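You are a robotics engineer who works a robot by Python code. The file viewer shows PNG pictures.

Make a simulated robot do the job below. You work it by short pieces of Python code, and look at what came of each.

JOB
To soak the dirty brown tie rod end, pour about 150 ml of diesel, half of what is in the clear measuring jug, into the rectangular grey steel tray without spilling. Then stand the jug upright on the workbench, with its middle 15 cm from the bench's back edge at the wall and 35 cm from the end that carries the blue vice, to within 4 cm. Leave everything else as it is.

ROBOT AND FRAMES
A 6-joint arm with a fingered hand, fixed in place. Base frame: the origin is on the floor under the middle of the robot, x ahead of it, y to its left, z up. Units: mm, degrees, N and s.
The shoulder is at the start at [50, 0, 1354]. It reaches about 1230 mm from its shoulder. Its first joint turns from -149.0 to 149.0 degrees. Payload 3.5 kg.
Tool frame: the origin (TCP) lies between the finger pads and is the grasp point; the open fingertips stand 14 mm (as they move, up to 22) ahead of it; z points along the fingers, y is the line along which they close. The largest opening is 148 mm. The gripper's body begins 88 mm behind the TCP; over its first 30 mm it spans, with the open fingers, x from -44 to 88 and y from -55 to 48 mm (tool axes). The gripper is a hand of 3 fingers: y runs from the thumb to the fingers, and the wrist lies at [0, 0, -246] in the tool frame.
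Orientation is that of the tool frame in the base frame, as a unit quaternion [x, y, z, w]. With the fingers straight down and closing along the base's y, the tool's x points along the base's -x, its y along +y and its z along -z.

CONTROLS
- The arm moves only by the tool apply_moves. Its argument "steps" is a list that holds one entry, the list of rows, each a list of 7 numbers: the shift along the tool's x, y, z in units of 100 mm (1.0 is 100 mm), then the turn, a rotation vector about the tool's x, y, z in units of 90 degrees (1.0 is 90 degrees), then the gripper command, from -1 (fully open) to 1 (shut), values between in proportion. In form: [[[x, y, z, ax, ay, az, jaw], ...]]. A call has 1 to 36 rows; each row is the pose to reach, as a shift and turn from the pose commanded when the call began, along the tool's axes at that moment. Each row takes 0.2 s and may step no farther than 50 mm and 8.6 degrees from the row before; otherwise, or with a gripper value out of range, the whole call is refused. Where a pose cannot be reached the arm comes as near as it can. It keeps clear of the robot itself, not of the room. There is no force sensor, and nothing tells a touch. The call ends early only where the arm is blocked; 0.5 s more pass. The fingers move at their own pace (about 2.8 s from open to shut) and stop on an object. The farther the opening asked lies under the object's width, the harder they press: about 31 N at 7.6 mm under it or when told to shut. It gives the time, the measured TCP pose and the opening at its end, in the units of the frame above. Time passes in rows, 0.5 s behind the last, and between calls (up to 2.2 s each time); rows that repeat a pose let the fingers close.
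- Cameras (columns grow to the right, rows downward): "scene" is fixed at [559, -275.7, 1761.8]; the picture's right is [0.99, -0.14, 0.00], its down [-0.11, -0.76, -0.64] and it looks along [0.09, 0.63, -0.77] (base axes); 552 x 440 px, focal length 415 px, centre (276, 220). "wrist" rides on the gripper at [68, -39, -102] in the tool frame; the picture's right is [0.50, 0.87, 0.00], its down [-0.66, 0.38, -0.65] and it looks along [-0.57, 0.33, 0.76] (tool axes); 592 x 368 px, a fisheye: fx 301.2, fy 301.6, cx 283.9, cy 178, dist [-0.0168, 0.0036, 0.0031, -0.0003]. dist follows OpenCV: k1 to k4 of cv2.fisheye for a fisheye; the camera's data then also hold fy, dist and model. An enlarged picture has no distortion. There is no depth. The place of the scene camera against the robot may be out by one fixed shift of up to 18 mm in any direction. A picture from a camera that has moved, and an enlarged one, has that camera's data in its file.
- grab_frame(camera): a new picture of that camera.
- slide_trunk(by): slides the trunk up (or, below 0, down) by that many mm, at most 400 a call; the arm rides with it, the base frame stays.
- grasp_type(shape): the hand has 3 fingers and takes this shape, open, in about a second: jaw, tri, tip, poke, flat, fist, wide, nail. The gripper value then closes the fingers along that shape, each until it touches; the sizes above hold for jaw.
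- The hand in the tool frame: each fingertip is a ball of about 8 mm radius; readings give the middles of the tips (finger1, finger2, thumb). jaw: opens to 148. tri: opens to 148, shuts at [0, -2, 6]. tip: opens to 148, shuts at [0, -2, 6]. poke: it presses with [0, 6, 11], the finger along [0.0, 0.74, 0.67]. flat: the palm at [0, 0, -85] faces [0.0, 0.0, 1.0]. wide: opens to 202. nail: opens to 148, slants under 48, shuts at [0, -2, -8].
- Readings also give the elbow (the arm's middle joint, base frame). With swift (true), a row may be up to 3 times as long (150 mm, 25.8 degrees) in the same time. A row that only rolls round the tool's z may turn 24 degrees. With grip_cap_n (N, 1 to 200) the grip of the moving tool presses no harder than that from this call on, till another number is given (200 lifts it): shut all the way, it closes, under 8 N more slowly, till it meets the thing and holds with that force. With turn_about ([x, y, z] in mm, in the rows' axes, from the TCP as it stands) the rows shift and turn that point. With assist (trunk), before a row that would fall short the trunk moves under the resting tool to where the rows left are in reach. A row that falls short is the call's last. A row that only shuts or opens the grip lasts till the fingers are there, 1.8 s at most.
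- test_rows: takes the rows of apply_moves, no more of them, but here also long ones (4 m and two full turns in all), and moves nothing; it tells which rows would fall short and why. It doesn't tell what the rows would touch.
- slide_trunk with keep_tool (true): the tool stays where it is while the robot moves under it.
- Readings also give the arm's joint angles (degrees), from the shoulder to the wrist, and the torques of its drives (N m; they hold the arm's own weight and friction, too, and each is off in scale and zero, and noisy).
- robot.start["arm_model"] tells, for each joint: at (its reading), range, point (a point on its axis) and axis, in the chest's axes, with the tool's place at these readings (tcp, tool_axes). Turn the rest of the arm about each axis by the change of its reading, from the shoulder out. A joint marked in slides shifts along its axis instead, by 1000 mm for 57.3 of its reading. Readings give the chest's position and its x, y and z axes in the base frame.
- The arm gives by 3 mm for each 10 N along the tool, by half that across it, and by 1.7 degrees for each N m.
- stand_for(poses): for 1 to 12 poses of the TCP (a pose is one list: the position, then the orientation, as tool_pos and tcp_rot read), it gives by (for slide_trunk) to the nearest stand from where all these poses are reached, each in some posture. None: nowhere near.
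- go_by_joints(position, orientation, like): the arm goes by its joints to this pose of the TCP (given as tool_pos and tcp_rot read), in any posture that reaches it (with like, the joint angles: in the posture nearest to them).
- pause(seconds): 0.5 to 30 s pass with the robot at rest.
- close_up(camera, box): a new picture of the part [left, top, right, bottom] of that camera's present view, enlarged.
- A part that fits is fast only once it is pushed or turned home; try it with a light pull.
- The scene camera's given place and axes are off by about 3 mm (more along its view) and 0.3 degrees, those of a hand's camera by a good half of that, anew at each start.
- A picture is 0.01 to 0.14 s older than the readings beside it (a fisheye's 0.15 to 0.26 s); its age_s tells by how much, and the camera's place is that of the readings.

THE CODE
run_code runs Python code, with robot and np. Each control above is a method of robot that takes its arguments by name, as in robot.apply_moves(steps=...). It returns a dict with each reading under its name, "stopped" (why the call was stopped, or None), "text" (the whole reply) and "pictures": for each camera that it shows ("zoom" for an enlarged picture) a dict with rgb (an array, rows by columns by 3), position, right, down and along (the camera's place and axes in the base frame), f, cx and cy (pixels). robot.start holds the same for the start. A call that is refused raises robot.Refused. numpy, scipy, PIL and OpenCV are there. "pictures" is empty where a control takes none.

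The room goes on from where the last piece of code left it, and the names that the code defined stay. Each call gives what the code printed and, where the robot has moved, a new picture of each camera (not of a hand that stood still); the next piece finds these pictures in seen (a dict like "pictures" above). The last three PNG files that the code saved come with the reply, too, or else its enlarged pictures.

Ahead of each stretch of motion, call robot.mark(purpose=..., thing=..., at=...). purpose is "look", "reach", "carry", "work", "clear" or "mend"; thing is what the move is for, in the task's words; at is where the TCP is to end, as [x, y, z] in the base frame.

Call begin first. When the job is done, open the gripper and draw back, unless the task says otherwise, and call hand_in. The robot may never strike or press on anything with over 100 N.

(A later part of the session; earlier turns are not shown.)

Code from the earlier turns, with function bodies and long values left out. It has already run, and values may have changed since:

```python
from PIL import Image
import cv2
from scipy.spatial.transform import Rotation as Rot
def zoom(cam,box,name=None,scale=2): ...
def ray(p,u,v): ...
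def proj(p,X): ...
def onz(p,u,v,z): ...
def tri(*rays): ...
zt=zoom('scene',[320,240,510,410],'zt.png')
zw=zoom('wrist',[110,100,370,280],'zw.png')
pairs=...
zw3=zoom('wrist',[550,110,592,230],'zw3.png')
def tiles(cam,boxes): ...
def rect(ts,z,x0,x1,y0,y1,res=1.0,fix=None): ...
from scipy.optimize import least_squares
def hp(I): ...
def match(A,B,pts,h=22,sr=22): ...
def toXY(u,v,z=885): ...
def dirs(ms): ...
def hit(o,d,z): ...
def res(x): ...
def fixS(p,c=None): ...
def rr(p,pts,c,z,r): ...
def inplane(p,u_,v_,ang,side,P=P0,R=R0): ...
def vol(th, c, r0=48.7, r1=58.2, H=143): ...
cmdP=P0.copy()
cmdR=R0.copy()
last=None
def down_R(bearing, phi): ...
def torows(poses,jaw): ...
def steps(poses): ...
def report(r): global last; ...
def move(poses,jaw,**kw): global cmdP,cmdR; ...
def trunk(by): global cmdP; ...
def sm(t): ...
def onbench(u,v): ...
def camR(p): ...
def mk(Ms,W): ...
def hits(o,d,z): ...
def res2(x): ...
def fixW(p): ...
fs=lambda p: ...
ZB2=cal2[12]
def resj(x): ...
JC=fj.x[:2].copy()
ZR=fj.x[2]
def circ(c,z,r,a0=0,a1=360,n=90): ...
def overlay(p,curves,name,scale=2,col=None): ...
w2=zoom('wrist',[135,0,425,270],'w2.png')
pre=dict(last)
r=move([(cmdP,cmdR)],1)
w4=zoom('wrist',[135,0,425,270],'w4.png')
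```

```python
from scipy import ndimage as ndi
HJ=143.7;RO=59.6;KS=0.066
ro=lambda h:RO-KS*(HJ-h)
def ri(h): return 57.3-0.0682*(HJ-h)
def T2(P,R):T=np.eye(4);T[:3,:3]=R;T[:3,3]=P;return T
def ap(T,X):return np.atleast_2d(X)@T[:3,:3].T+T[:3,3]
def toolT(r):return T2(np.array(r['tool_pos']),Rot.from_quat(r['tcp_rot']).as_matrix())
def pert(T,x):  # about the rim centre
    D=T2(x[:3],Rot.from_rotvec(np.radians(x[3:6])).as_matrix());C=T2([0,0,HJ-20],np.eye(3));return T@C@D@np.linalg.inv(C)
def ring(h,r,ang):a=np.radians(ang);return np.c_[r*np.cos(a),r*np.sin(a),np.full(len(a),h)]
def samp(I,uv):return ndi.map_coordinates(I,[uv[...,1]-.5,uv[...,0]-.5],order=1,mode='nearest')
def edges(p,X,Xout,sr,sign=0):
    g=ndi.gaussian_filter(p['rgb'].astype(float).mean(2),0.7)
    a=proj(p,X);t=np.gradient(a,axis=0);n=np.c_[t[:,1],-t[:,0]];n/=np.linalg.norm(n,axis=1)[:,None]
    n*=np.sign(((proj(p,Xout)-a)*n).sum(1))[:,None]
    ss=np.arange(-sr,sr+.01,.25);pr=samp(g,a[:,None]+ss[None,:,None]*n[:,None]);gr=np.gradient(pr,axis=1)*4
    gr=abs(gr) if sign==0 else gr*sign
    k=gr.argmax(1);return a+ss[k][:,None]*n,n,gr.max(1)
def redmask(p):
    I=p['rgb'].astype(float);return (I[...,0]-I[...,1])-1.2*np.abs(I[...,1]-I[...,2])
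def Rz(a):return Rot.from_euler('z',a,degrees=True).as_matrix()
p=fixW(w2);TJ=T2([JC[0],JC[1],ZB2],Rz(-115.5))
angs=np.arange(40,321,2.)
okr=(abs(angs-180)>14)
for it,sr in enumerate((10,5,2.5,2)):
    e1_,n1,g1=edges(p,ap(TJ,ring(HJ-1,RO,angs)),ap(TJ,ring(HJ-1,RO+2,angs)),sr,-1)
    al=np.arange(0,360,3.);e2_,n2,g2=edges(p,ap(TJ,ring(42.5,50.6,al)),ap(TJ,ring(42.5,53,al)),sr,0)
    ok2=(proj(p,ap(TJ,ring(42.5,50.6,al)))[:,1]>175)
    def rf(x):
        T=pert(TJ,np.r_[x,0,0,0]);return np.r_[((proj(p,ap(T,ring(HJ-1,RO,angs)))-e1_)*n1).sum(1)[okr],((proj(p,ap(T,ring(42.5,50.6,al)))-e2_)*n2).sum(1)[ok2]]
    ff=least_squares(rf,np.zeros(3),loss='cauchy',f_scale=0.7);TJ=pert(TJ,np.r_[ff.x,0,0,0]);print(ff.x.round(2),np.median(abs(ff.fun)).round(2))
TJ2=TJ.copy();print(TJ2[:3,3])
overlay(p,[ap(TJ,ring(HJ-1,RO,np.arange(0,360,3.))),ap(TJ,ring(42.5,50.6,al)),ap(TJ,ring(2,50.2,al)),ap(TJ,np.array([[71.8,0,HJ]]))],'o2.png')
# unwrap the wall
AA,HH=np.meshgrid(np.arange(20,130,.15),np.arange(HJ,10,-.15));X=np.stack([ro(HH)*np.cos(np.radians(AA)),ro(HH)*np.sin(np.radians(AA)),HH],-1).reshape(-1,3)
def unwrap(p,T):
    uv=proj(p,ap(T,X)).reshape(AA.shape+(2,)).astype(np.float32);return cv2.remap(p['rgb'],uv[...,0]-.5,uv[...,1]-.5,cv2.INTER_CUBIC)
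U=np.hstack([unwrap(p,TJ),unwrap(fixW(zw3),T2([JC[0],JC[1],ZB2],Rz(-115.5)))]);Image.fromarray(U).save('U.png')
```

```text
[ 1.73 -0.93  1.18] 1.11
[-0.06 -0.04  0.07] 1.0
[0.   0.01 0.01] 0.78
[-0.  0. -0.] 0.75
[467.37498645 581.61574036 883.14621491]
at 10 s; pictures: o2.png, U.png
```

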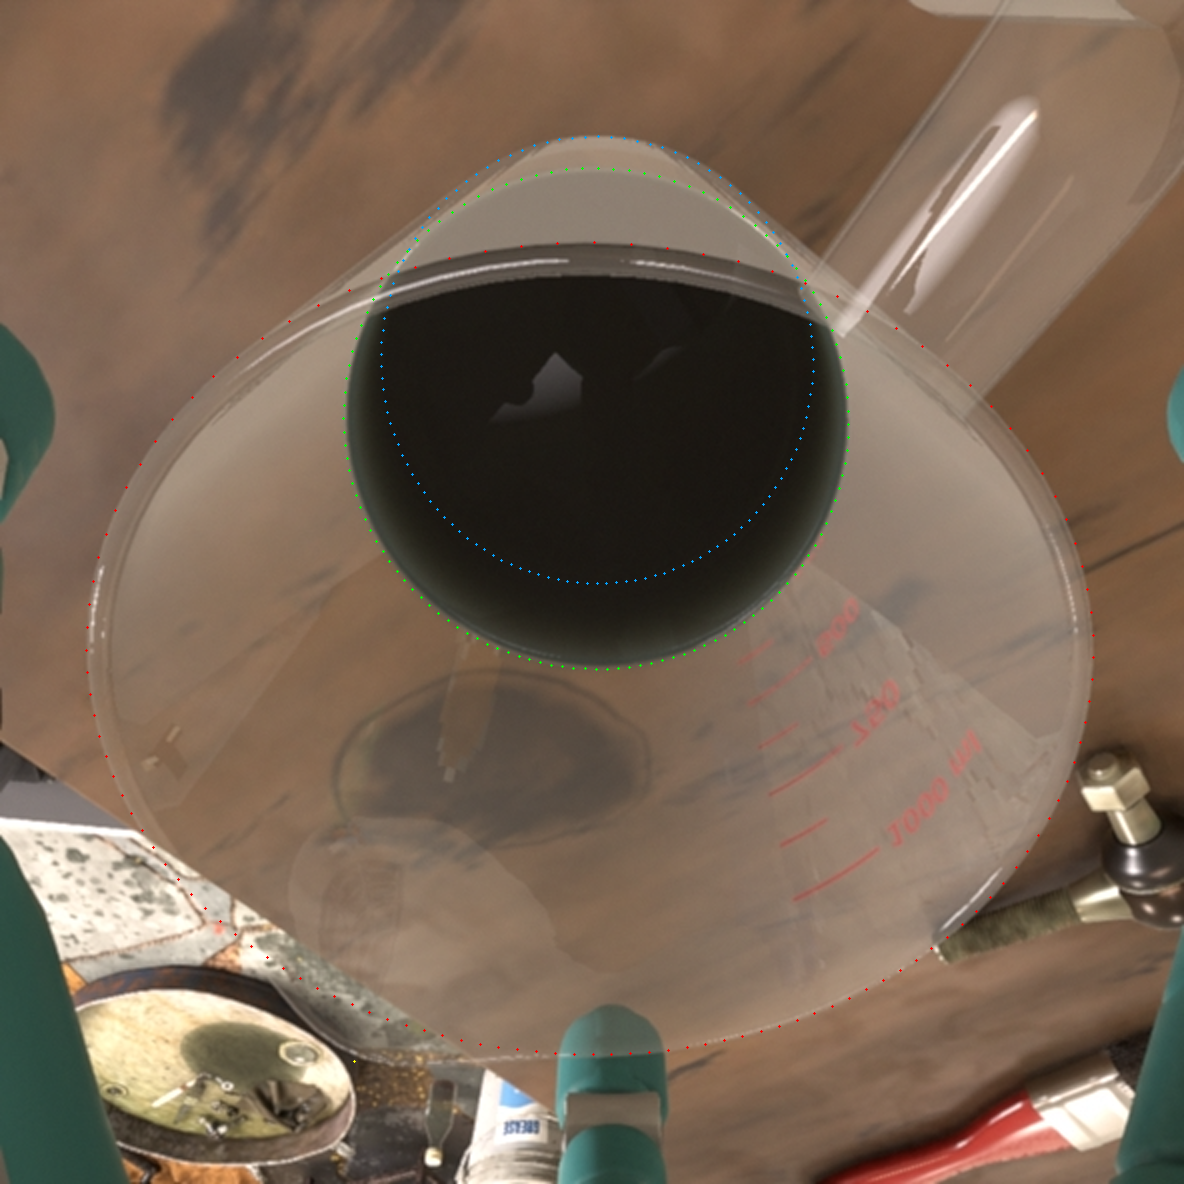

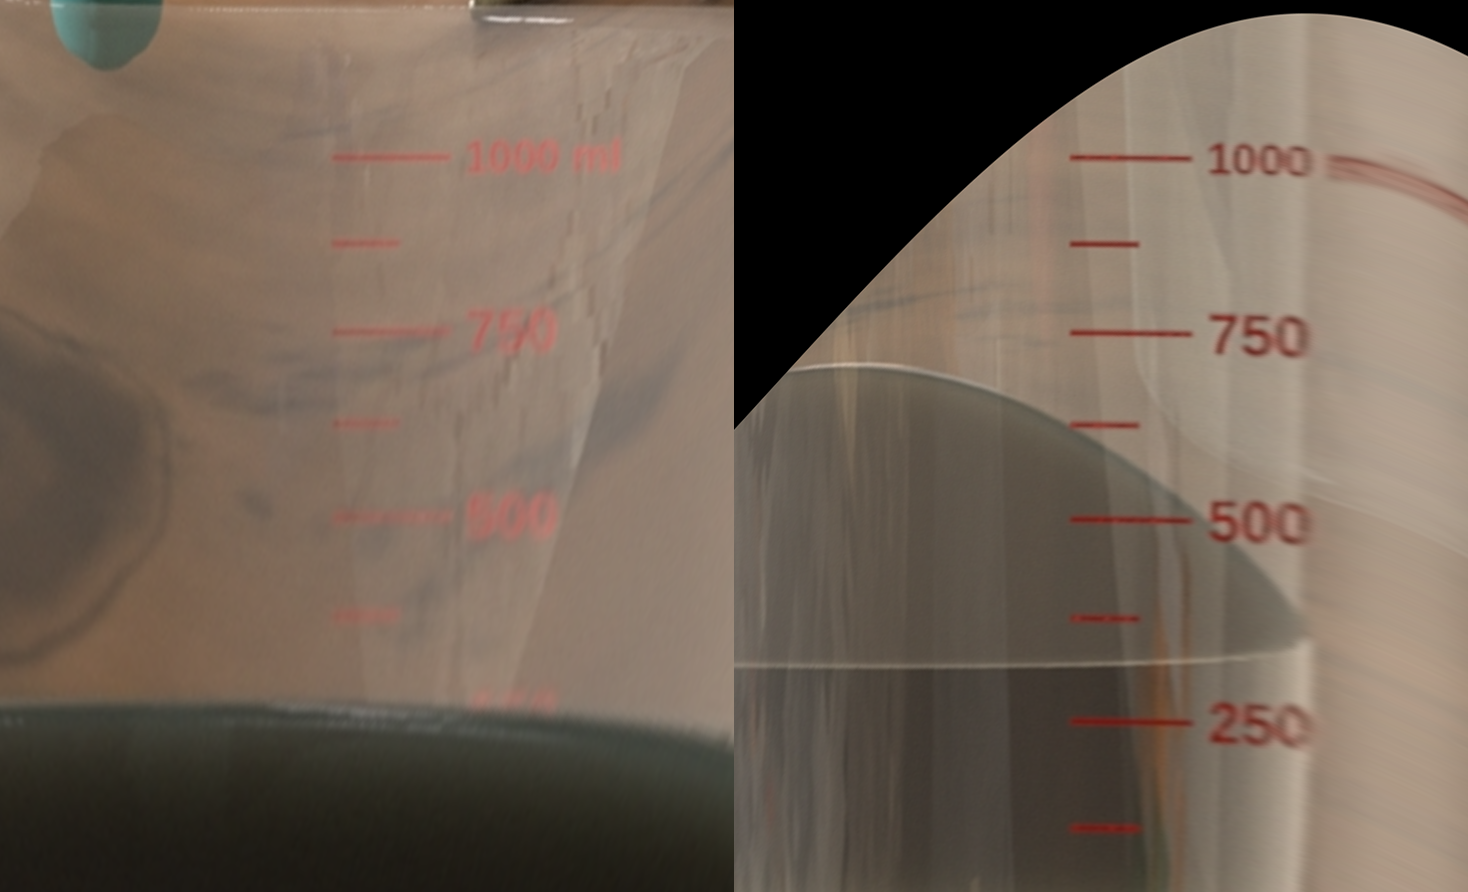

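```python
MH=np.array([19.4,35.4,51,65.7,80,93.8,107.1,120.1]);MV=125.*np.arange(1,9)
fv=least_squares(lambda x:np.pi*((x[0]+x[1]*MH)**3-(x[0]+x[1]*x[2])**3)/(3*x[1])/1000-MV,[48,.064,3]);print(fv.x,fv.fun.round(1))
RI0,RIK,H0=fv.x;ri=lambda h:RI0+RIK*h
def Vplane(n,c):
    # volume under the plane n.X=c in the jug frame
    h=H0+(np.arange(1500)+.5)/1500*(HJ-H0);r=ri(h);s_=max(np.hypot(n[0],n[1]),1e-4)
    x=np.clip((h*n[2]-c)/s_/r,-1,1);return (r*r*(np.arccos(x)-x*np.sqrt(1-x*x))).sum()*(HJ-H0)/1500/1000
def ridge(p,Xs,dX,sr):
    g=ndi.gaussian_filter(redmask(p),0.8);a=proj(p,Xs);n=proj(p,Xs+dX)-a;n/=np.linalg.norm(n,axis=1)[:,None]
    ss=np.arange(-sr,sr+.01,.2);pr=samp(g,a[:,None]+ss[None,:,None]*n[:,None]);k=pr.argmax(1);return a+ss[k][:,None]*n,pr.max(1)-np.median(pr,axis=1)
def fitjug(p,T,marks=(3,4,5,6,7),srs=(8,4,2.5,2),base=True,verbose=True):
    angs=np.arange(40,321,2.);okr=(abs(angs-180)>14)&(abs(angs-153)>0)
    ab=np.arange(197,230,2.)
    for sr in srs:
        Xr=ring(HJ-1,RO,angs);e1_,n1,g1=edges(p,ap(T,Xr),ap(T,ring(HJ-1,RO+2,angs)),sr,-1)
        near=(abs(angs-213)<30)
        e1b,_,_=edges(p,ap(T,Xr),ap(T,ring(HJ-1,RO+2,angs)),sr,0);e1_[near]=e1b[near]
        Xb=ring(2,50.2,ab);e3,n3,_=edges(p,ap(T,Xb),ap(T,ring(2,52,ab)),min(sr,4),-1)
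        Xm=[];Em=[];Nm=[]
        for i in marks:
            aa=np.arange(71.5,86.5 if i%2 else 79,1.5);Xl=ring(MH[i],ro(MH[i]),aa);a=proj(p,ap(T,Xl));t=np.gradient(a,axis=0);n=np.c_[t[:,1],-t[:,0]];n/=np.linalg.norm(n,axis=1)[:,None]
            g=ndi.gaussian_filter(redmask(p),0.8);ss=np.arange(-min(sr,5),min(sr,5)+.01,.2);pr=samp(g,a[:,None]+ss[None,:,None]*n[:,None]).mean(0)
            Xm.append(Xl);Em.append(a+ss[pr.argmax()]*n);Nm.append(n)
            if i>=5:
                for a0,sg in((70,1),(87.6 if i%2 else 80,-1)):
                    a2=a0+np.arange(-4,4.01,.1);uv=proj(p,ap(T,ring(MH[i],ro(MH[i]),a2)))+ss[pr.argmax()]*n[0]
                    k=(sg*np.gradient(ndi.gaussian_filter1d(samp(g,uv),3))).argmax();tt=uv[-1]-uv[0];tt/=np.linalg.norm(tt)
                    Xm.append(ring(MH[i],ro(MH[i]),np.array([a0])));Em.append(uv[k:k+1]);Nm.append(tt[None]*1.5)
        Xm=np.vstack(Xm);Em=np.vstack(Em);Nm=np.vstack(Nm)
        def rf(x):
            Tn=pert(T,x);r=[((proj(p,ap(Tn,Xr))-e1_)*n1).sum(1)[okr],((proj(p,ap(Tn,Xm))-Em)*Nm).sum(1),x*0.05]
            if base:r.append(((proj(p,ap(Tn,Xb))-e3)*n3).sum(1))
            return np.concatenate(r)
        ff=least_squares(rf,np.zeros(6),loss='cauchy',f_scale=1.0 if sr>3 else 0.7);T=pert(T,ff.x)
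    if verbose:print('fit resid',np.median(abs(ff.fun)).round(2))
    return T
def desc(G): # jug in tool frame
    print('rim centre',ap(G,[0,0,HJ])[0].round(1),'axis',(-G[:3,2]).round(4),'spout angle',np.degrees(np.arctan2(G[1,0],G[0,0])).round(1))
G2=np.linalg.inv(toolT(pre))@TJ2;desc(G2)
T2f=fitjug(fixW(w2),TJ2);G2f=np.linalg.inv(toolT(pre))@T2f;desc(G2f);print('up',T2f[:3,2].round(4))
T4=fitjug(fixW(w4),toolT(last)@G2f,srs=(12,8,4,2.5,2));G4=np.linalg.inv(toolT(last))@T4;desc(G4);print('up',T4[:3,2].round(4),T4[:3,3])
def jugcurves(T):
    al=np.arange(0,360,3.)
    return [ap(T,ring(HJ-1,RO,al)),ap(T,ring(2,50.2,al)),ap(T,np.vstack([ring(h,ro(h),np.array([70,87.6 if i%2 else 80])) for i,h in enumerate(MH)]+[[[71.8,0,HJ]]]))]
overlay(fixW(w4),jugcurves(T4)+[ap(T4,ring(42.5,50.4,np.arange(0,360,3.)))],'o4.png')
for t in range(54,76,2):
    th=np.radians(t);n=np.array([-np.sin(th),0,np.cos(th)]);print(t,[round(Vplane(n,n@[x,0,h])) for h,x in((HJ,69.5),(HJ,ri(HJ)),(122,ri(122)))])
for k,(a,b) in pairs.items():
    X_,e=tri(ray(fs(zt),a[0]/2,a[1]/2),ray(fixW(zw),b[0]/2,b[1]/2)); print(k,X_.round(1),np.round(e,1))
print('FL',onz(fixW(zw),1008/2,364/2,911).round(1))
```

```text
[47.91701904  0.06661692  2.58179554] [ 0.1 -0.6  0.9 -0.2 -0.1 -0.  -0.4  0.3]
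rim centre [ -3.   -1.2 -11.8] axis [-0.0033 -0.0022  1.    ] spout angle -176.3
fit resid 0.24
rim centre [ -3.1  -1.3 -11.8] axis [-0.0014  0.001   1.    ] spout angle -176.1
up [-0.0037 -0.0006  1.    ]
fit resid 0.23
rim centre [ -2.4   0.5 -11.3] axis [-0.0033 -0.0089  1.    ] spout angle -175.7
up [ 0.005  -0.0008  1.    ] [469.52837834 581.7475874  949.05718285]
54 [384, 519, 360]
56 [338, 473, 325]
58 [293, 428, 292]
60 [251, 383, 260]
62 [212, 340, 230]
64 [175, 299, 201]
66 [141, 259, 174]
68 [110, 222, 148]
70 [82, 186, 124]
72 [58, 153, 102]
74 [37, 122, 81]
BL [883.  284.2 911.4] [0.1 0.1]
BR [1089.7   79.2  911.3] [0.2 0.2]
FR [943.3 -70.  908.8] [0.2 0.2]
nut [912.1 107.5 948.3] [0.7 0.7]
spot [891.8 127.3 885.5] [0.5 0.5]
rodend [967.2 163.6 900.3] [1. 1.]
FL [735.  136.5 911. ]
at 10 s; pictures: o4.png
```

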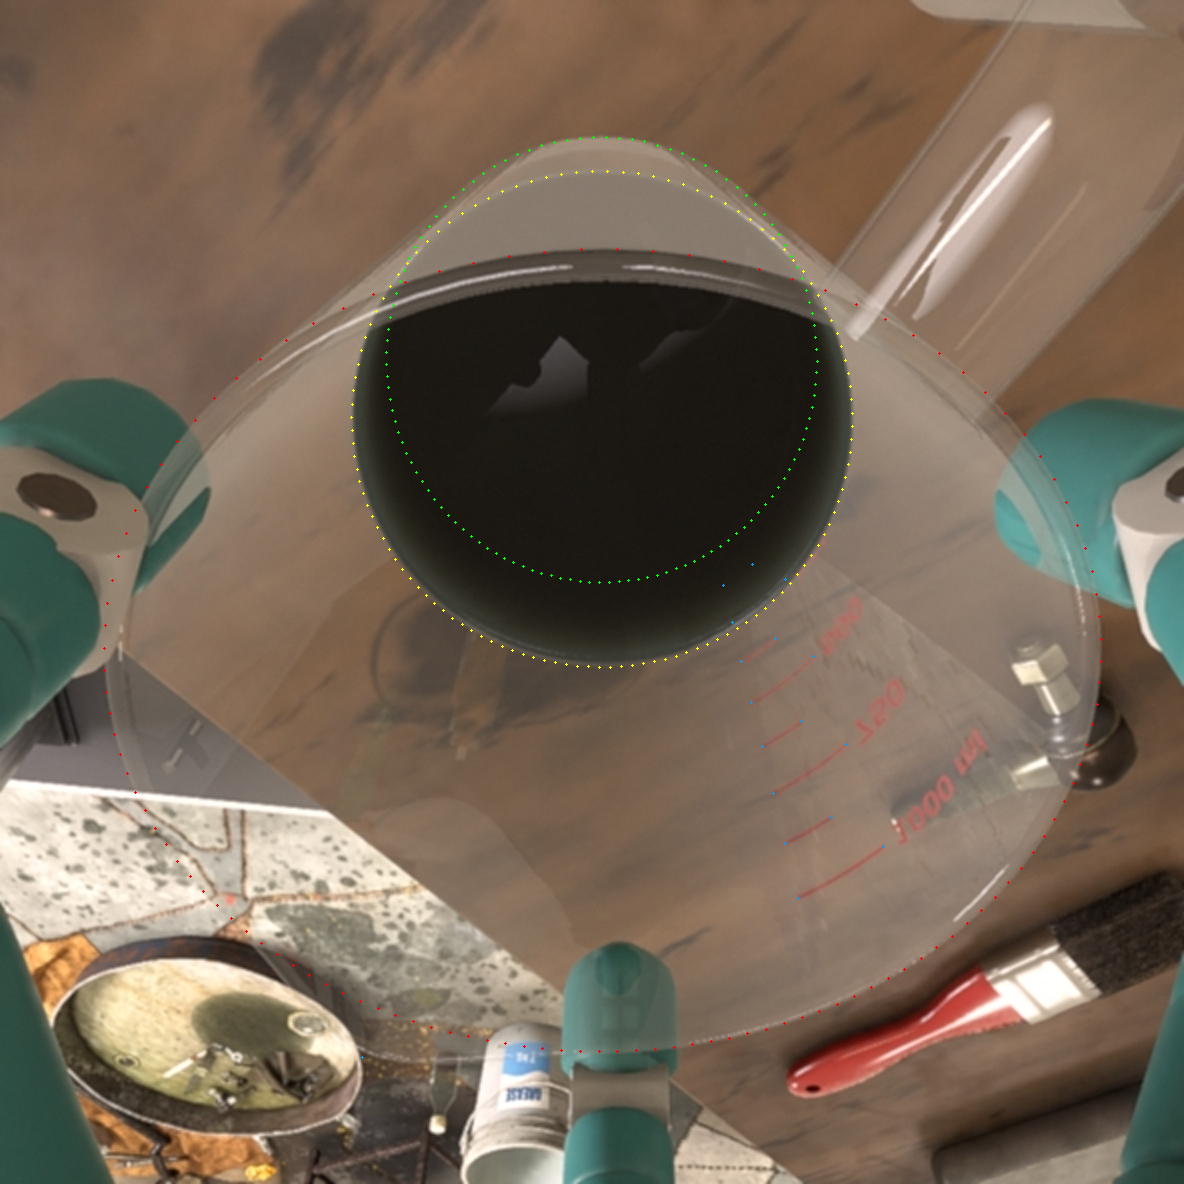

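```python
G=G4.copy();SPT=np.array([71.8,0,HJ]);SH=np.array([50.,0])
def jugR(bearing,tilt): return Rz(bearing)@Rot.from_euler('y',tilt,degrees=True).as_matrix()
def pose_for(sp_xy,bearing,tilt,zw,G_=None,ref=SPT):
    G_=G if G_ is None else G_
    R=jugR(bearing,tilt)@G_[:3,:3].T;sp=R@ap(G_,ref)[0]
    return np.array([sp_xy[0]-sp[0],sp_xy[1]-sp[1],zw+246*R[2,2]]),R
def wristz():return cmdP[2]-246*cmdR[2,2]
al=np.arange(0,360,10.)
JP=np.vstack([ring(h,ro(h),al) for h in np.linspace(0,HJ,12)]+[SPT[None],[[-x,y,h] for x in(60,80,97) for y in(-12,12) for h in (130,)],[[-97,y,h] for y in(-12,12) for h in (40,70,100)]])
HP=np.vstack([[[r*np.cos(a)+d*-np.sin(a),r*np.sin(a)+d*np.cos(a),z] for r,z in((63,14),(72,6),(79,-18),(82,-46),(58,-80)) for d in(-11,11)] for a in np.radians([30,150,270])]+[ring(z,r,al) for z,r in((-88,58),(-136,50),(-200,50),(-246,70))])
rimpts=np.vstack([np.linspace(a,b,60) for a,b in zip(*(lambda q:(q,q[1:]+q[:1]))([[883,286,911],[1092,79,911],[943,-72,911],[733,136.5,911]]))])
def colm(x,y,r,h):return np.vstack([ring(z,r,al)+[x,y,0] for z in np.arange(882,882+h+1,10)]+[[[x,y,882+h]]])
obst={'rim':rimpts,'nut':np.vstack([colm(912,107,10,67),colm(912,107,18,35),np.linspace([912,107,905],[967,164,903],10)]),'spray':colm(988,510,55,270),'grease':colm(800,615,55,70),'rod2':colm(665,475,45,38),'funnel':colm(1235,200,60,140)}
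from scipy.spatial import cKDTree
def clear(poses,G_=None):
    G_=G if G_ is None else G_
    out={k:1e9 for k in obst};zmin=1e9
    for P,R in poses:
        T=T2(P,R);pts=np.vstack([ap(T@G_,JP),ap(T,HP)]);kd=cKDTree(pts);zmin=min(zmin,pts[:,2].min())
        for k,o in obst.items():out[k]=min(out[k],kd.query(o)[0].min())
    return {k:round(v) for k,v in out.items()},round(zmin-882)
PS=np.array([868.,165.]);BEAR=np.degrees(np.arctan2(PS[1],PS[0]-50))+180
Tc=T2(cmdP,cmdR)@G;sp0=ap(Tc,SPT)[0];b0=np.degrees(np.arctan2(Tc[1,0],Tc[0,0]))%360;print(sp0,b0,BEAR,wristz())
N=36;carry=[]
for i in range(1,N+1):
    a=sm(min(1,i/25));t=53*sm(np.clip((i-13)/23,0,1))
    Gi=G.copy();Gi[:3,:3]=Rot.from_rotvec(Rot.from_matrix(G[:3,:3]).as_rotvec()).as_matrix()
    carry.append(pose_for(sp0[:2]+(PS-sp0[:2])*a,b0+(BEAR-b0)*a,t,wristz()))
print(steps(carry),clear(carry));print(robot.test_rows(steps=[torows(carry,1)])['text'])
for t,H in((53,295),(60,295),(60,262),(66,262),(66,240),(72,240)):
    P,R=pose_for(PS,BEAR,t,882+H);print(t,H,'spout h',(ap(T2(P,R)@G,SPT)[0,2]-882).round(),clear([(P,R)]),P.round())
```

```text
[ 437.04761586  516.07495611 1092.44102203] 243.71043993896336 191.40419101568156 1326.9
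(np.float64(37.30714791763865), np.float64(3.5559122418473605)) ({'rim': 34, 'nut': 53, 'spray': 126, 'grease': 91, 'rod2': 29, 'funnel': 120}, 63)
every row is in reach
fingertips at the last pose, as now bent (base frame): [[963.0, 156.0, 1220.0], [903.0, 135.0, 1134.0], [911.0, 239.0, 1172.0]]
53 295 spout h 95.0 ({'rim': 2, 'nut': 25, 'spray': 211, 'grease': 330, 'rod2': 286, 'funnel': 122}, 26) [ 920.  176. 1030.]
60 295 spout h 114.0 ({'rim': 35, 'nut': 55, 'spray': 211, 'grease': 335, 'rod2': 292, 'funnel': 124}, 61) [ 914.  175. 1055.]
60 262 spout h 81.0 ({'rim': 6, 'nut': 27, 'spray': 211, 'grease': 327, 'rod2': 277, 'funnel': 124}, 28) [ 914.  175. 1022.]
66 262 spout h 100.0 ({'rim': 36, 'nut': 48, 'spray': 211, 'grease': 332, 'rod2': 282, 'funnel': 129}, 61) [ 908.  174. 1045.]
66 240 spout h 78.0 ({'rim': 16, 'nut': 29, 'spray': 211, 'grease': 327, 'rod2': 272, 'funnel': 129}, 39) [ 908.  174. 1023.]
72 240 spout h 98.0 ({'rim': 49, 'nut': 49, 'spray': 211, 'grease': 332, 'rod2': 278, 'funnel': 137}, 74) [ 901.  172. 1047.]
at 10 s; pictures: scene, wrist
```

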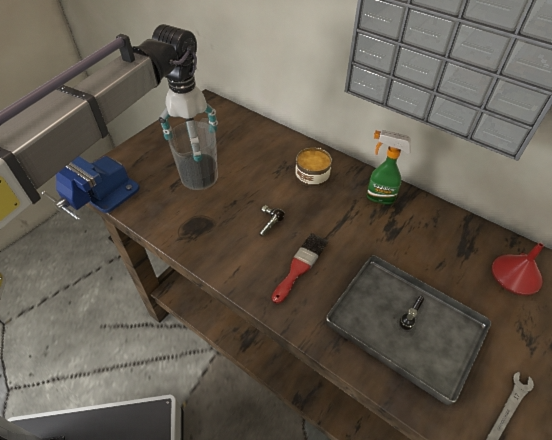

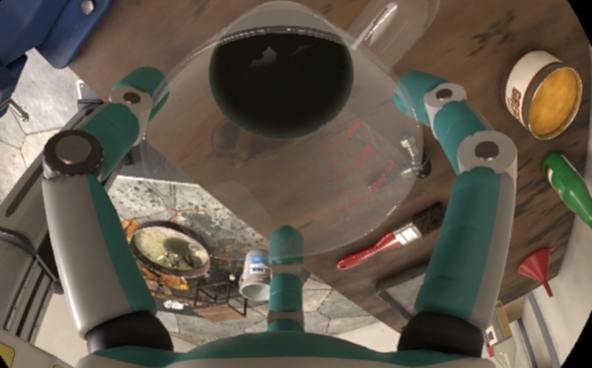

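```python
carry=[]
for i in range(1,N+1):
    a=sm(min(1,i/25));t=54*sm(np.clip((i-14)/22,0,1))
    carry.append(pose_for(sp0[:2]+(PS-sp0[:2])*a,b0+(BEAR-b0)*a,t,wristz()))
print(steps(carry),clear(carry))
robot.mark(purpose='carry',thing='clear measuring jug',at=[float(v) for v in carry[-1][0].round()])
move(carry,1)
def look(name,base=True,marks=(3,4,5,6,7)):
    p=zoom('wrist',[135,0,425,270]);Tt=toolT(last);T=fitjug(fixW(p),Tt@G,srs=(10,6,4,2.5,2),base=base,marks=marks);Gn=np.linalg.inv(Tt)@T;desc(Gn)
    print('tilt',np.degrees(np.arccos(T[2,2])).round(2),'low side',np.degrees(np.arctan2(-T[2,1],-T[2,0])).round(1),'spout',ap(T,SPT)[0].round(1))
    overlay(fixW(p),jugcurves(T),name);return p,T,Gn
w5,T5,G5=look('o5.png')
s5=zoom('scene',[310,170,480,340],'s5.png')
```

```text
(np.float64(37.30714791763865), np.float64(3.679796065016997)) ({'rim': 34, 'nut': 50, 'spray': 127, 'grease': 91, 'rod2': 29, 'funnel': 119}, 63)
t 18.7 stopped None pos [ 919.4  175.5 1182.4] err [-0.2 -0.5 -0.7] [ 0.15 -0.08 -0.13] open 110.1 
 tips [[52.9, 32.0, 6.0], [-54.2, 32.7, 5.8], [-0.2, -63.7, 5.6]] 
 q [-11.6, 0.0, 7.3, 6.9, -1.3, -35.7, 87.1] tq [0.21, -0.08, -0.17, -0.36, 0.08, 1.99, 0.01] chest [-1.4, 0.2, 1326.1]
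fit resid 0.3
rim centre [-1.7 -0.1 -9.4] axis [-0.0102 -0.0071  0.9999] spout angle -176.0
tilt 53.72 low side -0.2 spout [ 869.3  165.3 1128.6]
at 19 s; pictures: scene, wrist, o5.png, s5.png
```

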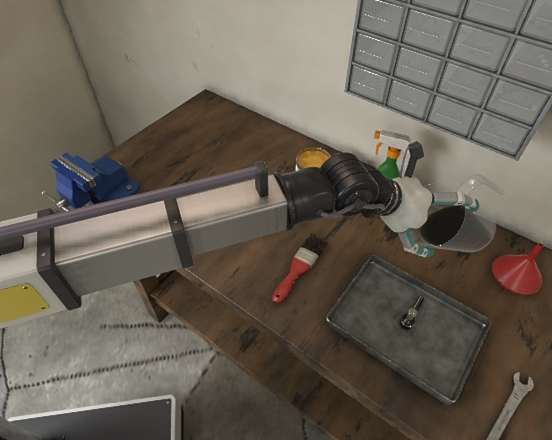

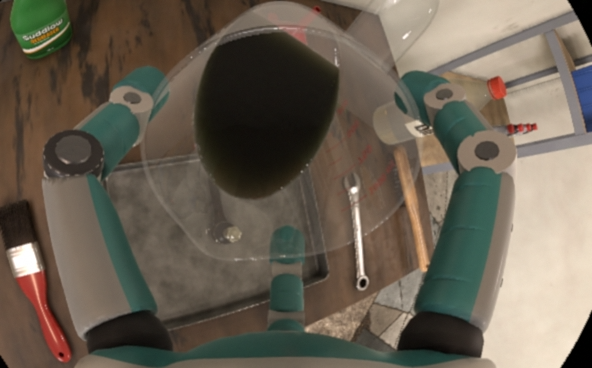

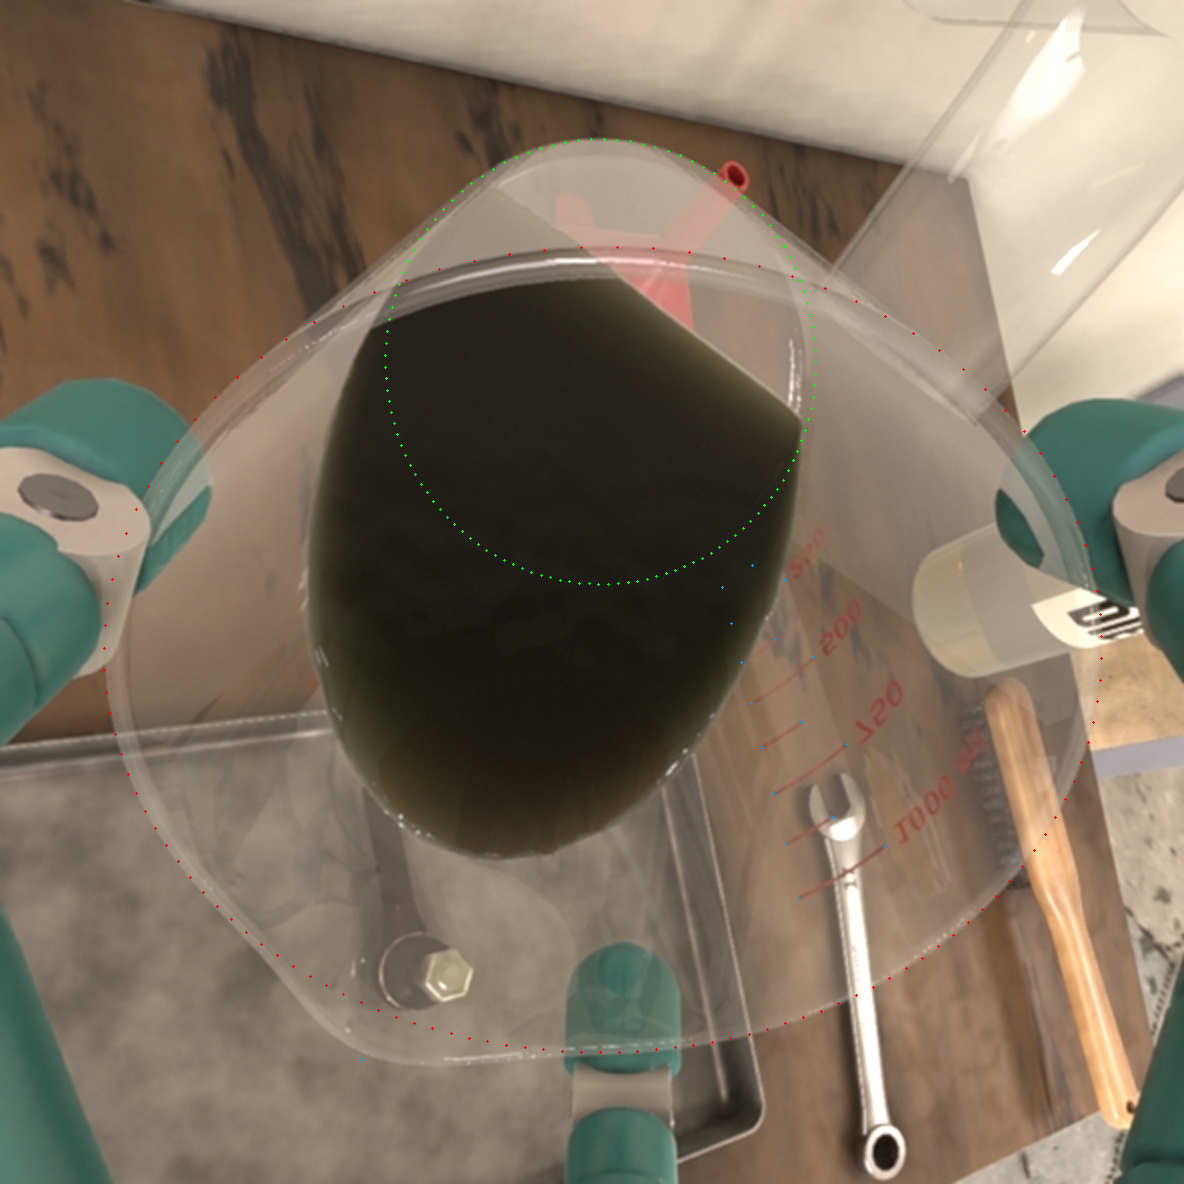

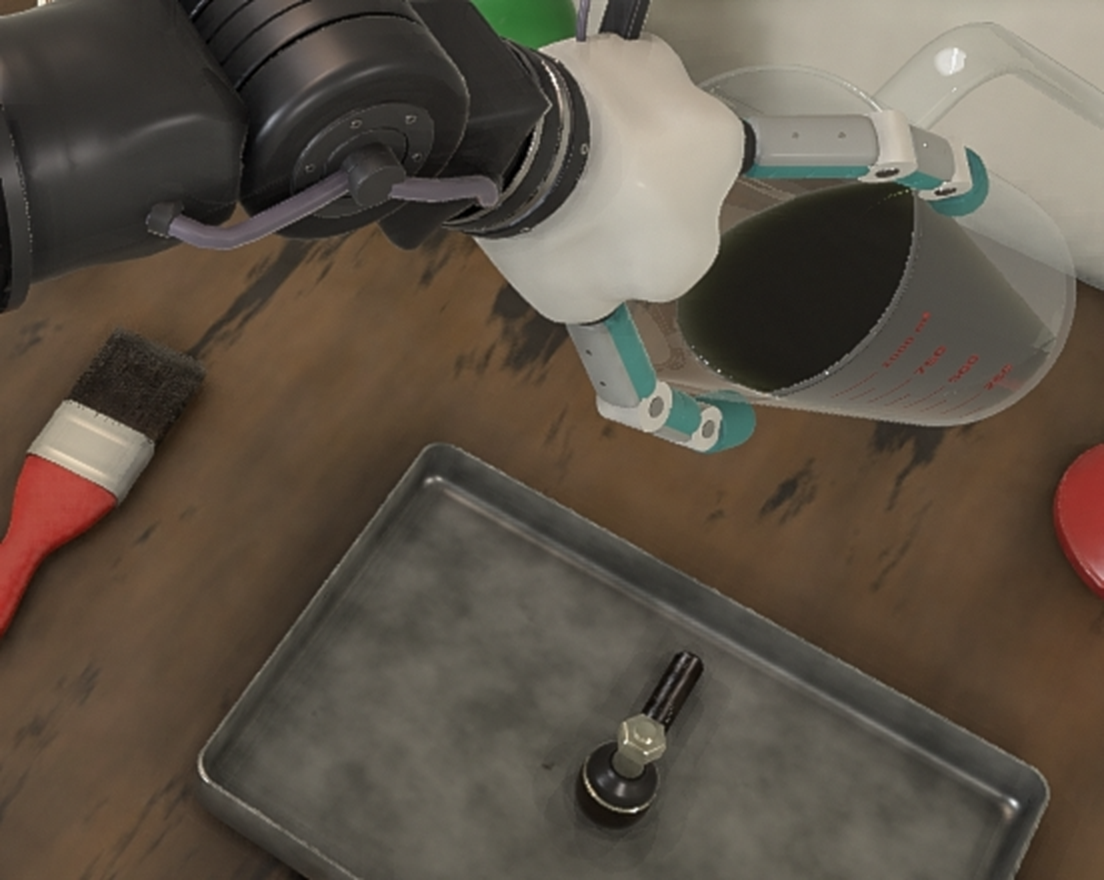

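```python
def camT(p):return T2(p['position'],camR(p))
def incam(p,T):
    C=np.linalg.inv(camT(fixW(p)))@T;return C
C4=incam(w4,T4);C5=incam(w5,T5);D_=np.linalg.inv(C4)@C5;print('slip',(ap(D_,[0,0,HJ])[0]-[0,0,HJ]).round(2),np.degrees(Rot.from_matrix(D_[:3,:3]).as_rotvec()).round(2))
def outline(n,c,ang):
    a=np.radians(ang);k=n[0]*np.cos(a)+n[1]*np.sin(a);h=(c-k*RI0)/(n[2]+k*RIK);return np.c_[ri(h)*np.cos(a),ri(h)*np.sin(a),h]
def chord(n,c):
    y=np.linspace(-40,40,41);x=(c-n[2]*H0-n[1]*y)/n[0];X_=np.c_[x,y,np.full(41,H0)];return X_[np.hypot(x,y)<43]
from scipy.optimize import brentq
def fitliq(p,T,V0,name=None,srs=(25,10,4),free=False):
    q=fixW(p);n=T[2,:3].copy();c=brentq(lambda c:Vplane(n,c)-V0,-100,200)
    ang=np.arange(-120,120,1.5)
    for sr in srs:
        O=outline(n,c,ang);m=(O[:,2]>8)&(O[:,2]<112);a=ang[m];O=O[m]
        uv=proj(q,ap(T,O));ok=np.ones(len(a),bool)
        Tr=proj(q,ap(T,ring(HJ,RO-3,np.arange(160,270,1.))));ok&=uv[:,1]>np.interp(uv[:,0],np.sort(Tr[:,0]),Tr[np.argsort(Tr[:,0]),1])+6
        jump=np.where(np.diff(a)>2)[0];ok[jump]=False;ok[jump+1]=False
        e,nn,g=edges(q,ap(T,O),ap(T,outline(n,c+2,a)),sr,1)
        Ch=chord(n,c);e2,nn2,g2=edges(q,ap(T,Ch),ap(T,Ch+[-2,0,0]),sr,1);uv2=proj(q,ap(T,Ch));ok2=uv2[:,1]>np.interp(uv2[:,0],np.sort(Tr[:,0]),Tr[np.argsort(Tr[:,0]),1])+6
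        def parts(x):
            n_=n+[x[1],x[2],0];c_=c+x[0];Ch_=Ch.copy();Ch_[:,0]=(c_-n_[2]*H0-n_[1]*Ch[:,1])/n_[0]
            return ((proj(q,ap(T,outline(n_,c_,a)))-e)*nn).sum(1)[ok],((proj(q,ap(T,Ch_))-e2)*nn2).sum(1)[ok2]
        ff=least_squares(lambda x:np.concatenate(parts([x[0],0,0])),[0.],loss='cauchy',f_scale=1.5);
        if sr==srs[-1]:
            cs_=[c+least_squares(lambda x:parts([x[0],0,0])[i],[0.],loss='cauchy',f_scale=1.5).x[0] for i in(0,1)]
        c+=ff.x[0]
    print('V',round(Vplane(n,c),1),'walls',round(Vplane(n,cs_[0]),1),'chord',round(Vplane(n,cs_[1]),1),'res',np.median(abs(ff.fun)).round(2),'c',round(c,2),'lip c',(n@[69.5,0,HJ]).round(1),(n@[ri(HJ),0,HJ]).round(1))
    if name:
        O=outline(n,c,ang);O=O[(O[:,2]>H0)&(O[:,2]<HJ)]
        overlay(q,jugcurves(T)+[ap(T,np.vstack([O,chord(n,c)]))],name)
    return Vplane(n,c),n,c
V5=fitliq(w5,T5,300,'o5.png')
G=G5.copy()
for H in (300,305,310):
    P=cmdP+[0,0,882+H-wristz()];print(H,clear([(P,cmdR)]))
```

```text
slip [-0.15  0.02 -0.01] [ 0.01 -0.27  0.09]
V 273.1 walls 271.6 chord 278.5 res 0.97 c 19.3 lip c 29.0 38.7
300 ({'rim': 9, 'nut': 33, 'spray': 211, 'grease': 331, 'rod2': 289, 'funnel': 120}, 35)
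305 ({'rim': 13, 'nut': 37, 'spray': 210, 'grease': 333, 'rod2': 292, 'funnel': 120}, 40)
310 ({'rim': 18, 'nut': 41, 'spray': 211, 'grease': 334, 'rod2': 294, 'funnel': 120}, 45)
at 19 s; pictures: o5.png
```

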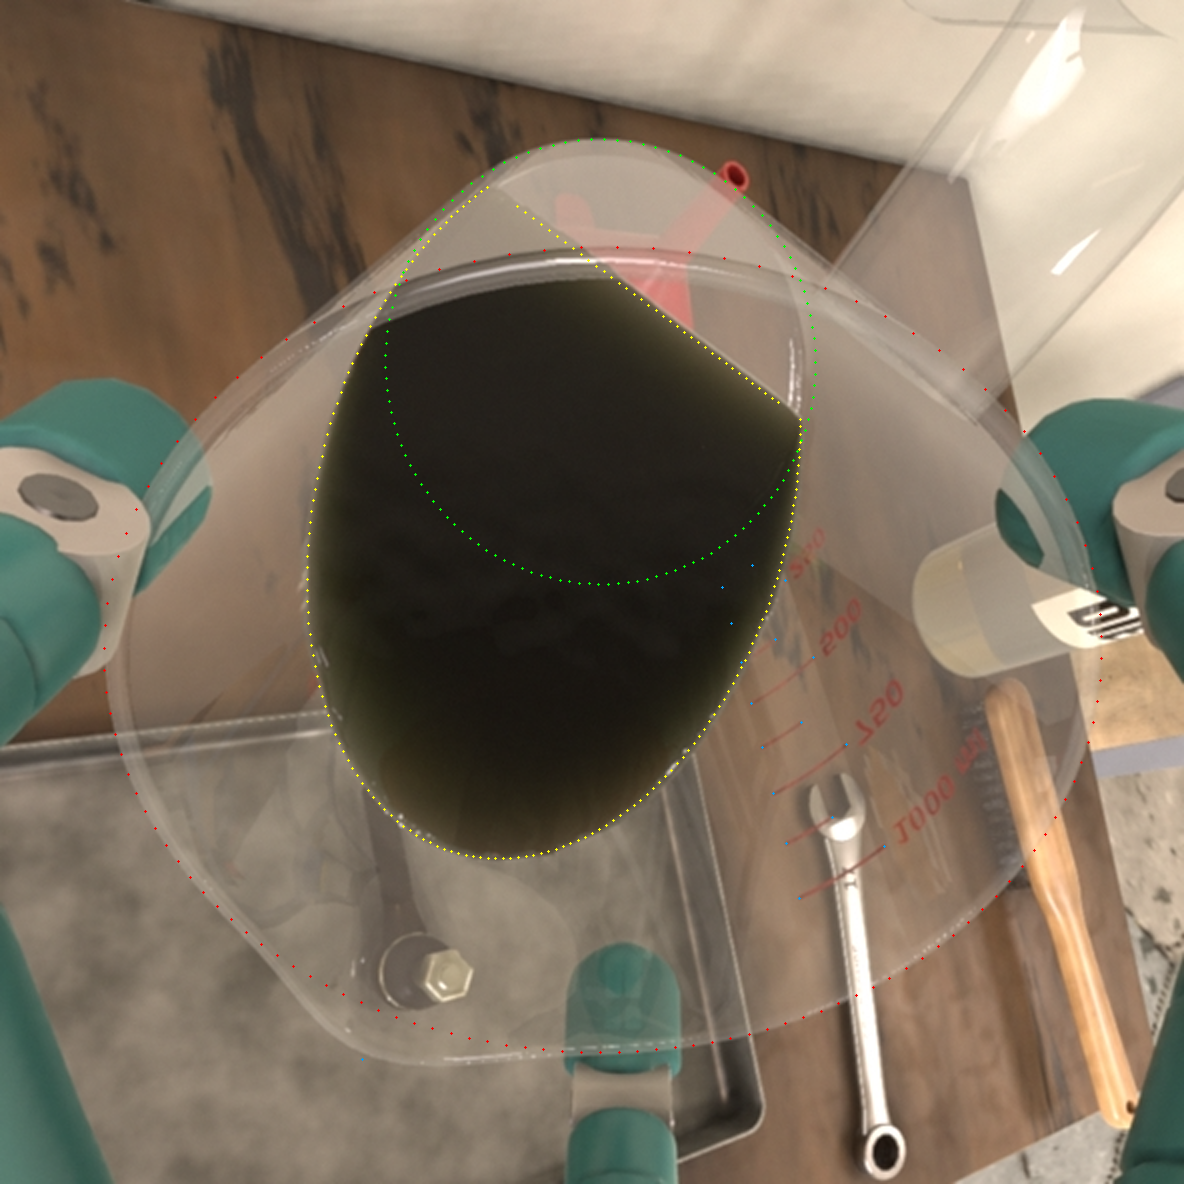

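```python
def fitflat(p,T,h0,name=None):
    q=fixW(p);al=np.arange(0,360,3.);h=h0;d=0
    Tr=proj(q,ap(T,ring(HJ,RO-3,np.arange(160,270,1.))))
    for sr in(12,6,3):
        O=ring(h,ri(h)+d,al);uv=proj(q,ap(T,O));ok=uv[:,1]>np.interp(uv[:,0],np.sort(Tr[:,0]),Tr[np.argsort(Tr[:,0]),1])+6
        e,nn,g=edges(q,ap(T,O),ap(T,ring(h,ri(h)+3,al)),sr,1)
        ff=least_squares(lambda x:((proj(q,ap(T,ring(x[0],ri(x[0])+x[1],al)))-e)*nn).sum(1)[ok],[h,d],loss='cauchy');h,d=ff.x
    f1=least_squares(lambda x:((proj(q,ap(T,ring(x[0],ri(x[0]),al)))-e)*nn).sum(1)[ok],[h],loss='cauchy')
    V=lambda h:np.pi*(ri(h)**3-ri(H0)**3)/(3*RIK)/1000
    print('h',round(h,2),'dr',round(d,2),'V',round(V(h),1),'res',np.median(abs(ff.fun)).round(2),'| fixed r: h',f1.x.round(2),'V',V(f1.x[0]).round(1))
    if name:overlay(q,jugcurves(T)+[ap(T,ring(h,ri(h)+d,al))],name)
fitflat(w2,T2f,42);fitflat(w4,T4,42)
robot.mark(purpose='carry',thing='clear measuring jug',at=[float(v) for v in (cmdP+[0,0,882+307-wristz()]).round()])
trunk(round(882+307-wristz()))
w6,T6,G6=look('o6.png');V6=fitliq(w6,T6,275,'o6.png')
s6=zoom('scene',[320,220,490,390],'s6.png')
print(clear([(np.array(last['tool_pos']),toolT(last)[:3,:3])],G6))
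```

```text
h 41.49 dr -0.34 V 298.1 res 0.26 | fixed r: h [40.87] V 293.2
h 40.13 dr 0.05 V 287.2 res 0.28 | fixed r: h [40.22] V 287.9
t 21.4 stopped None pos [ 920.6  175.5 1043.9] err [ 1.  -0.5 -1.2] [ 0.15 -0.08 -0.13] open 110.1 
 tips [[52.9, 32.0, 6.0], [-54.2, 32.7, 5.8], [-0.2, -63.7, 5.6]] 
 q [-11.6, 0.0, 7.3, 6.9, -1.3, -35.7, 87.1] tq [0.02, -0.09, 0.06, 0.07, 0.11, 1.89, -0.01] chest [-0.5, 0.2, 1188.0]
fit resid 0.21
rim centre [ -0.1  -0.4 -12. ] axis [-0.0105 -0.0064  0.9999] spout angle -175.9
tilt 53.71 low side -0.2 spout [869.2 165.6 992.9]
V 284.5 walls 281.8 chord 288.4 res 1.0 c 20.33 lip c 29.0 38.7
({'rim': 16, 'nut': 39, 'spray': 211, 'grease': 334, 'rod2': 293, 'funnel': 120}, 43)
at 22 s; pictures: scene, wrist, o6.png, s6.png
```

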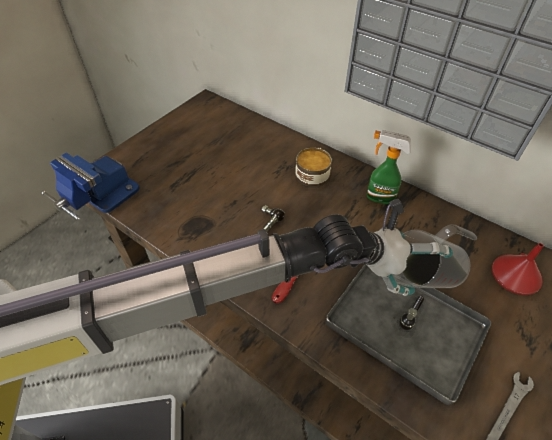

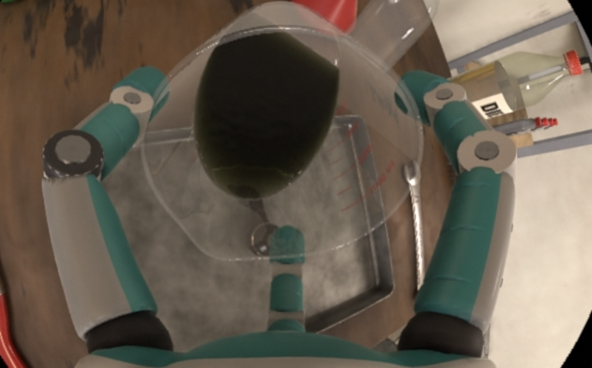

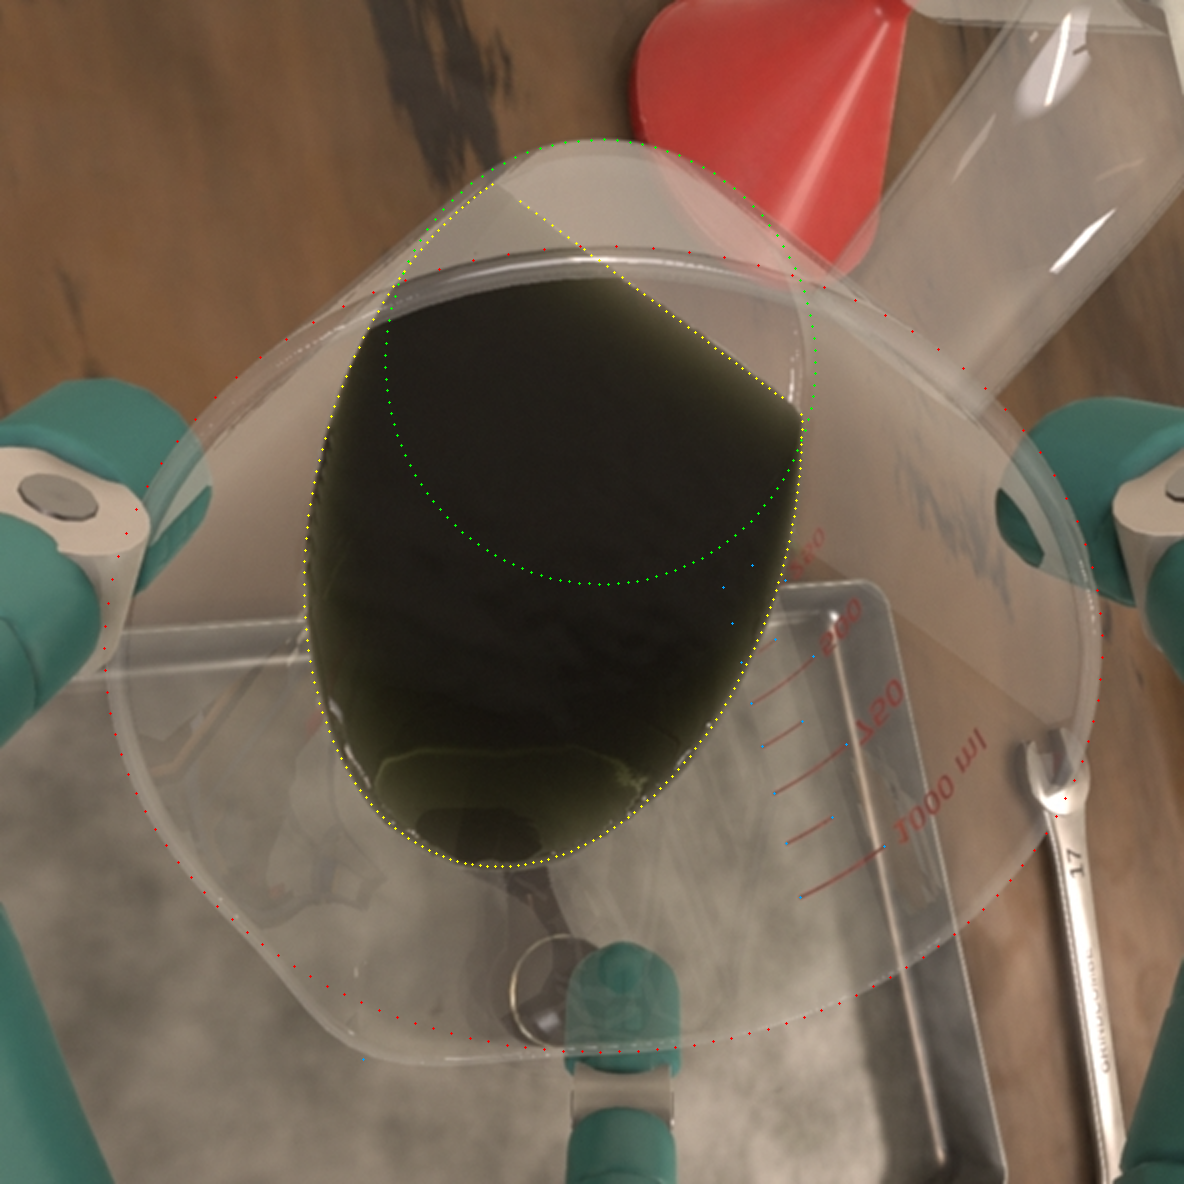

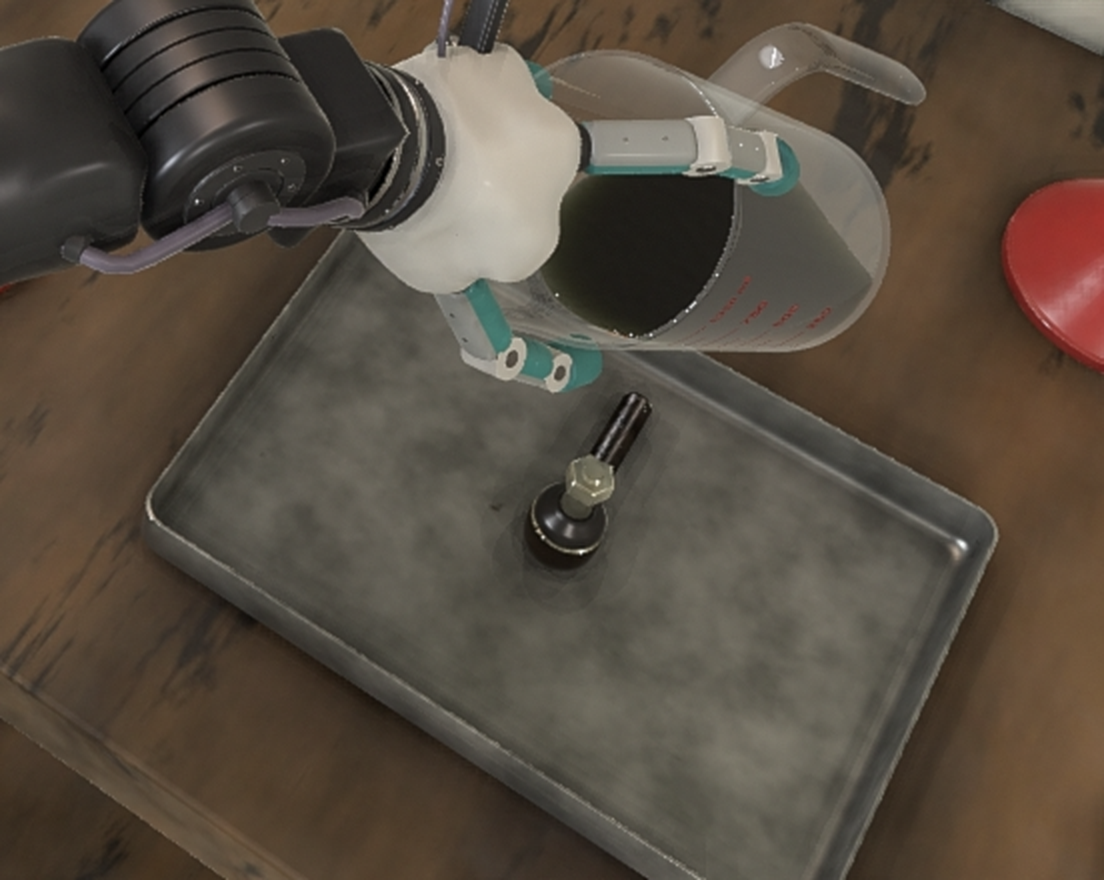

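```python
G=G4.copy();tilt=54.
def tip(to,n,hold=0,xy=None):
    global tilt
    ps=[pose_for(PS,BEAR,tilt+(to-tilt)*sm(i/n),wristz()) for i in range(1,n+1)];ps+=[ps[-1]]*hold
    print(steps(ps),clear(ps[::2]))
    r=move(ps,1);tilt=to;return r
robot.mark(purpose='work',thing='pour diesel from the measuring jug into the steel tray',at=[float(v) for v in pose_for(PS,BEAR,60.3,wristz())[0].round()])
tip(60.3,13)
w7,T7,G7=look('o7.png');V7=fitliq(w7,T7,270,'o7.png')
s7=zoom('scene',[320,220,490,390],'s7.png')
```

```text
(np.float64(2.718313699329895), np.float64(0.7254893035958069)) ({'rim': 16, 'nut': 39, 'spray': 211, 'grease': 333, 'rod2': 293, 'funnel': 122}, 43)
t 25.3 stopped None pos [ 912.3  174.9 1066.1] err [-1.2  0.1 -1.8] [-0.04  0.28 -0.12] open 110.0 
 tips [[52.9, 32.0, 6.0], [-53.4, 33.9, 6.2], [-0.2, -63.7, 5.6]] 
 q [-11.7, 0.0, 6.7, 6.3, -1.8, -29.7, 87.5] tq [-0.53, -0.08, -0.14, -0.19, -0.06, 2.11, 0.06] chest [-0.5, 0.2, 1188.1]
fit resid 0.26
rim centre [ -0.1   1.8 -10.9] axis [-0.0038 -0.0144  0.9999] spout angle -176.2
tilt 59.97 low side -0.3 spout [ 868.2  163.7 1009.3]
V 271.1 walls 265.8 chord 281.7 res 1.24 c 13.42 lip c 11.7 22.1
at 28 s; pictures: scene, wrist, o7.png, s7.png
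```

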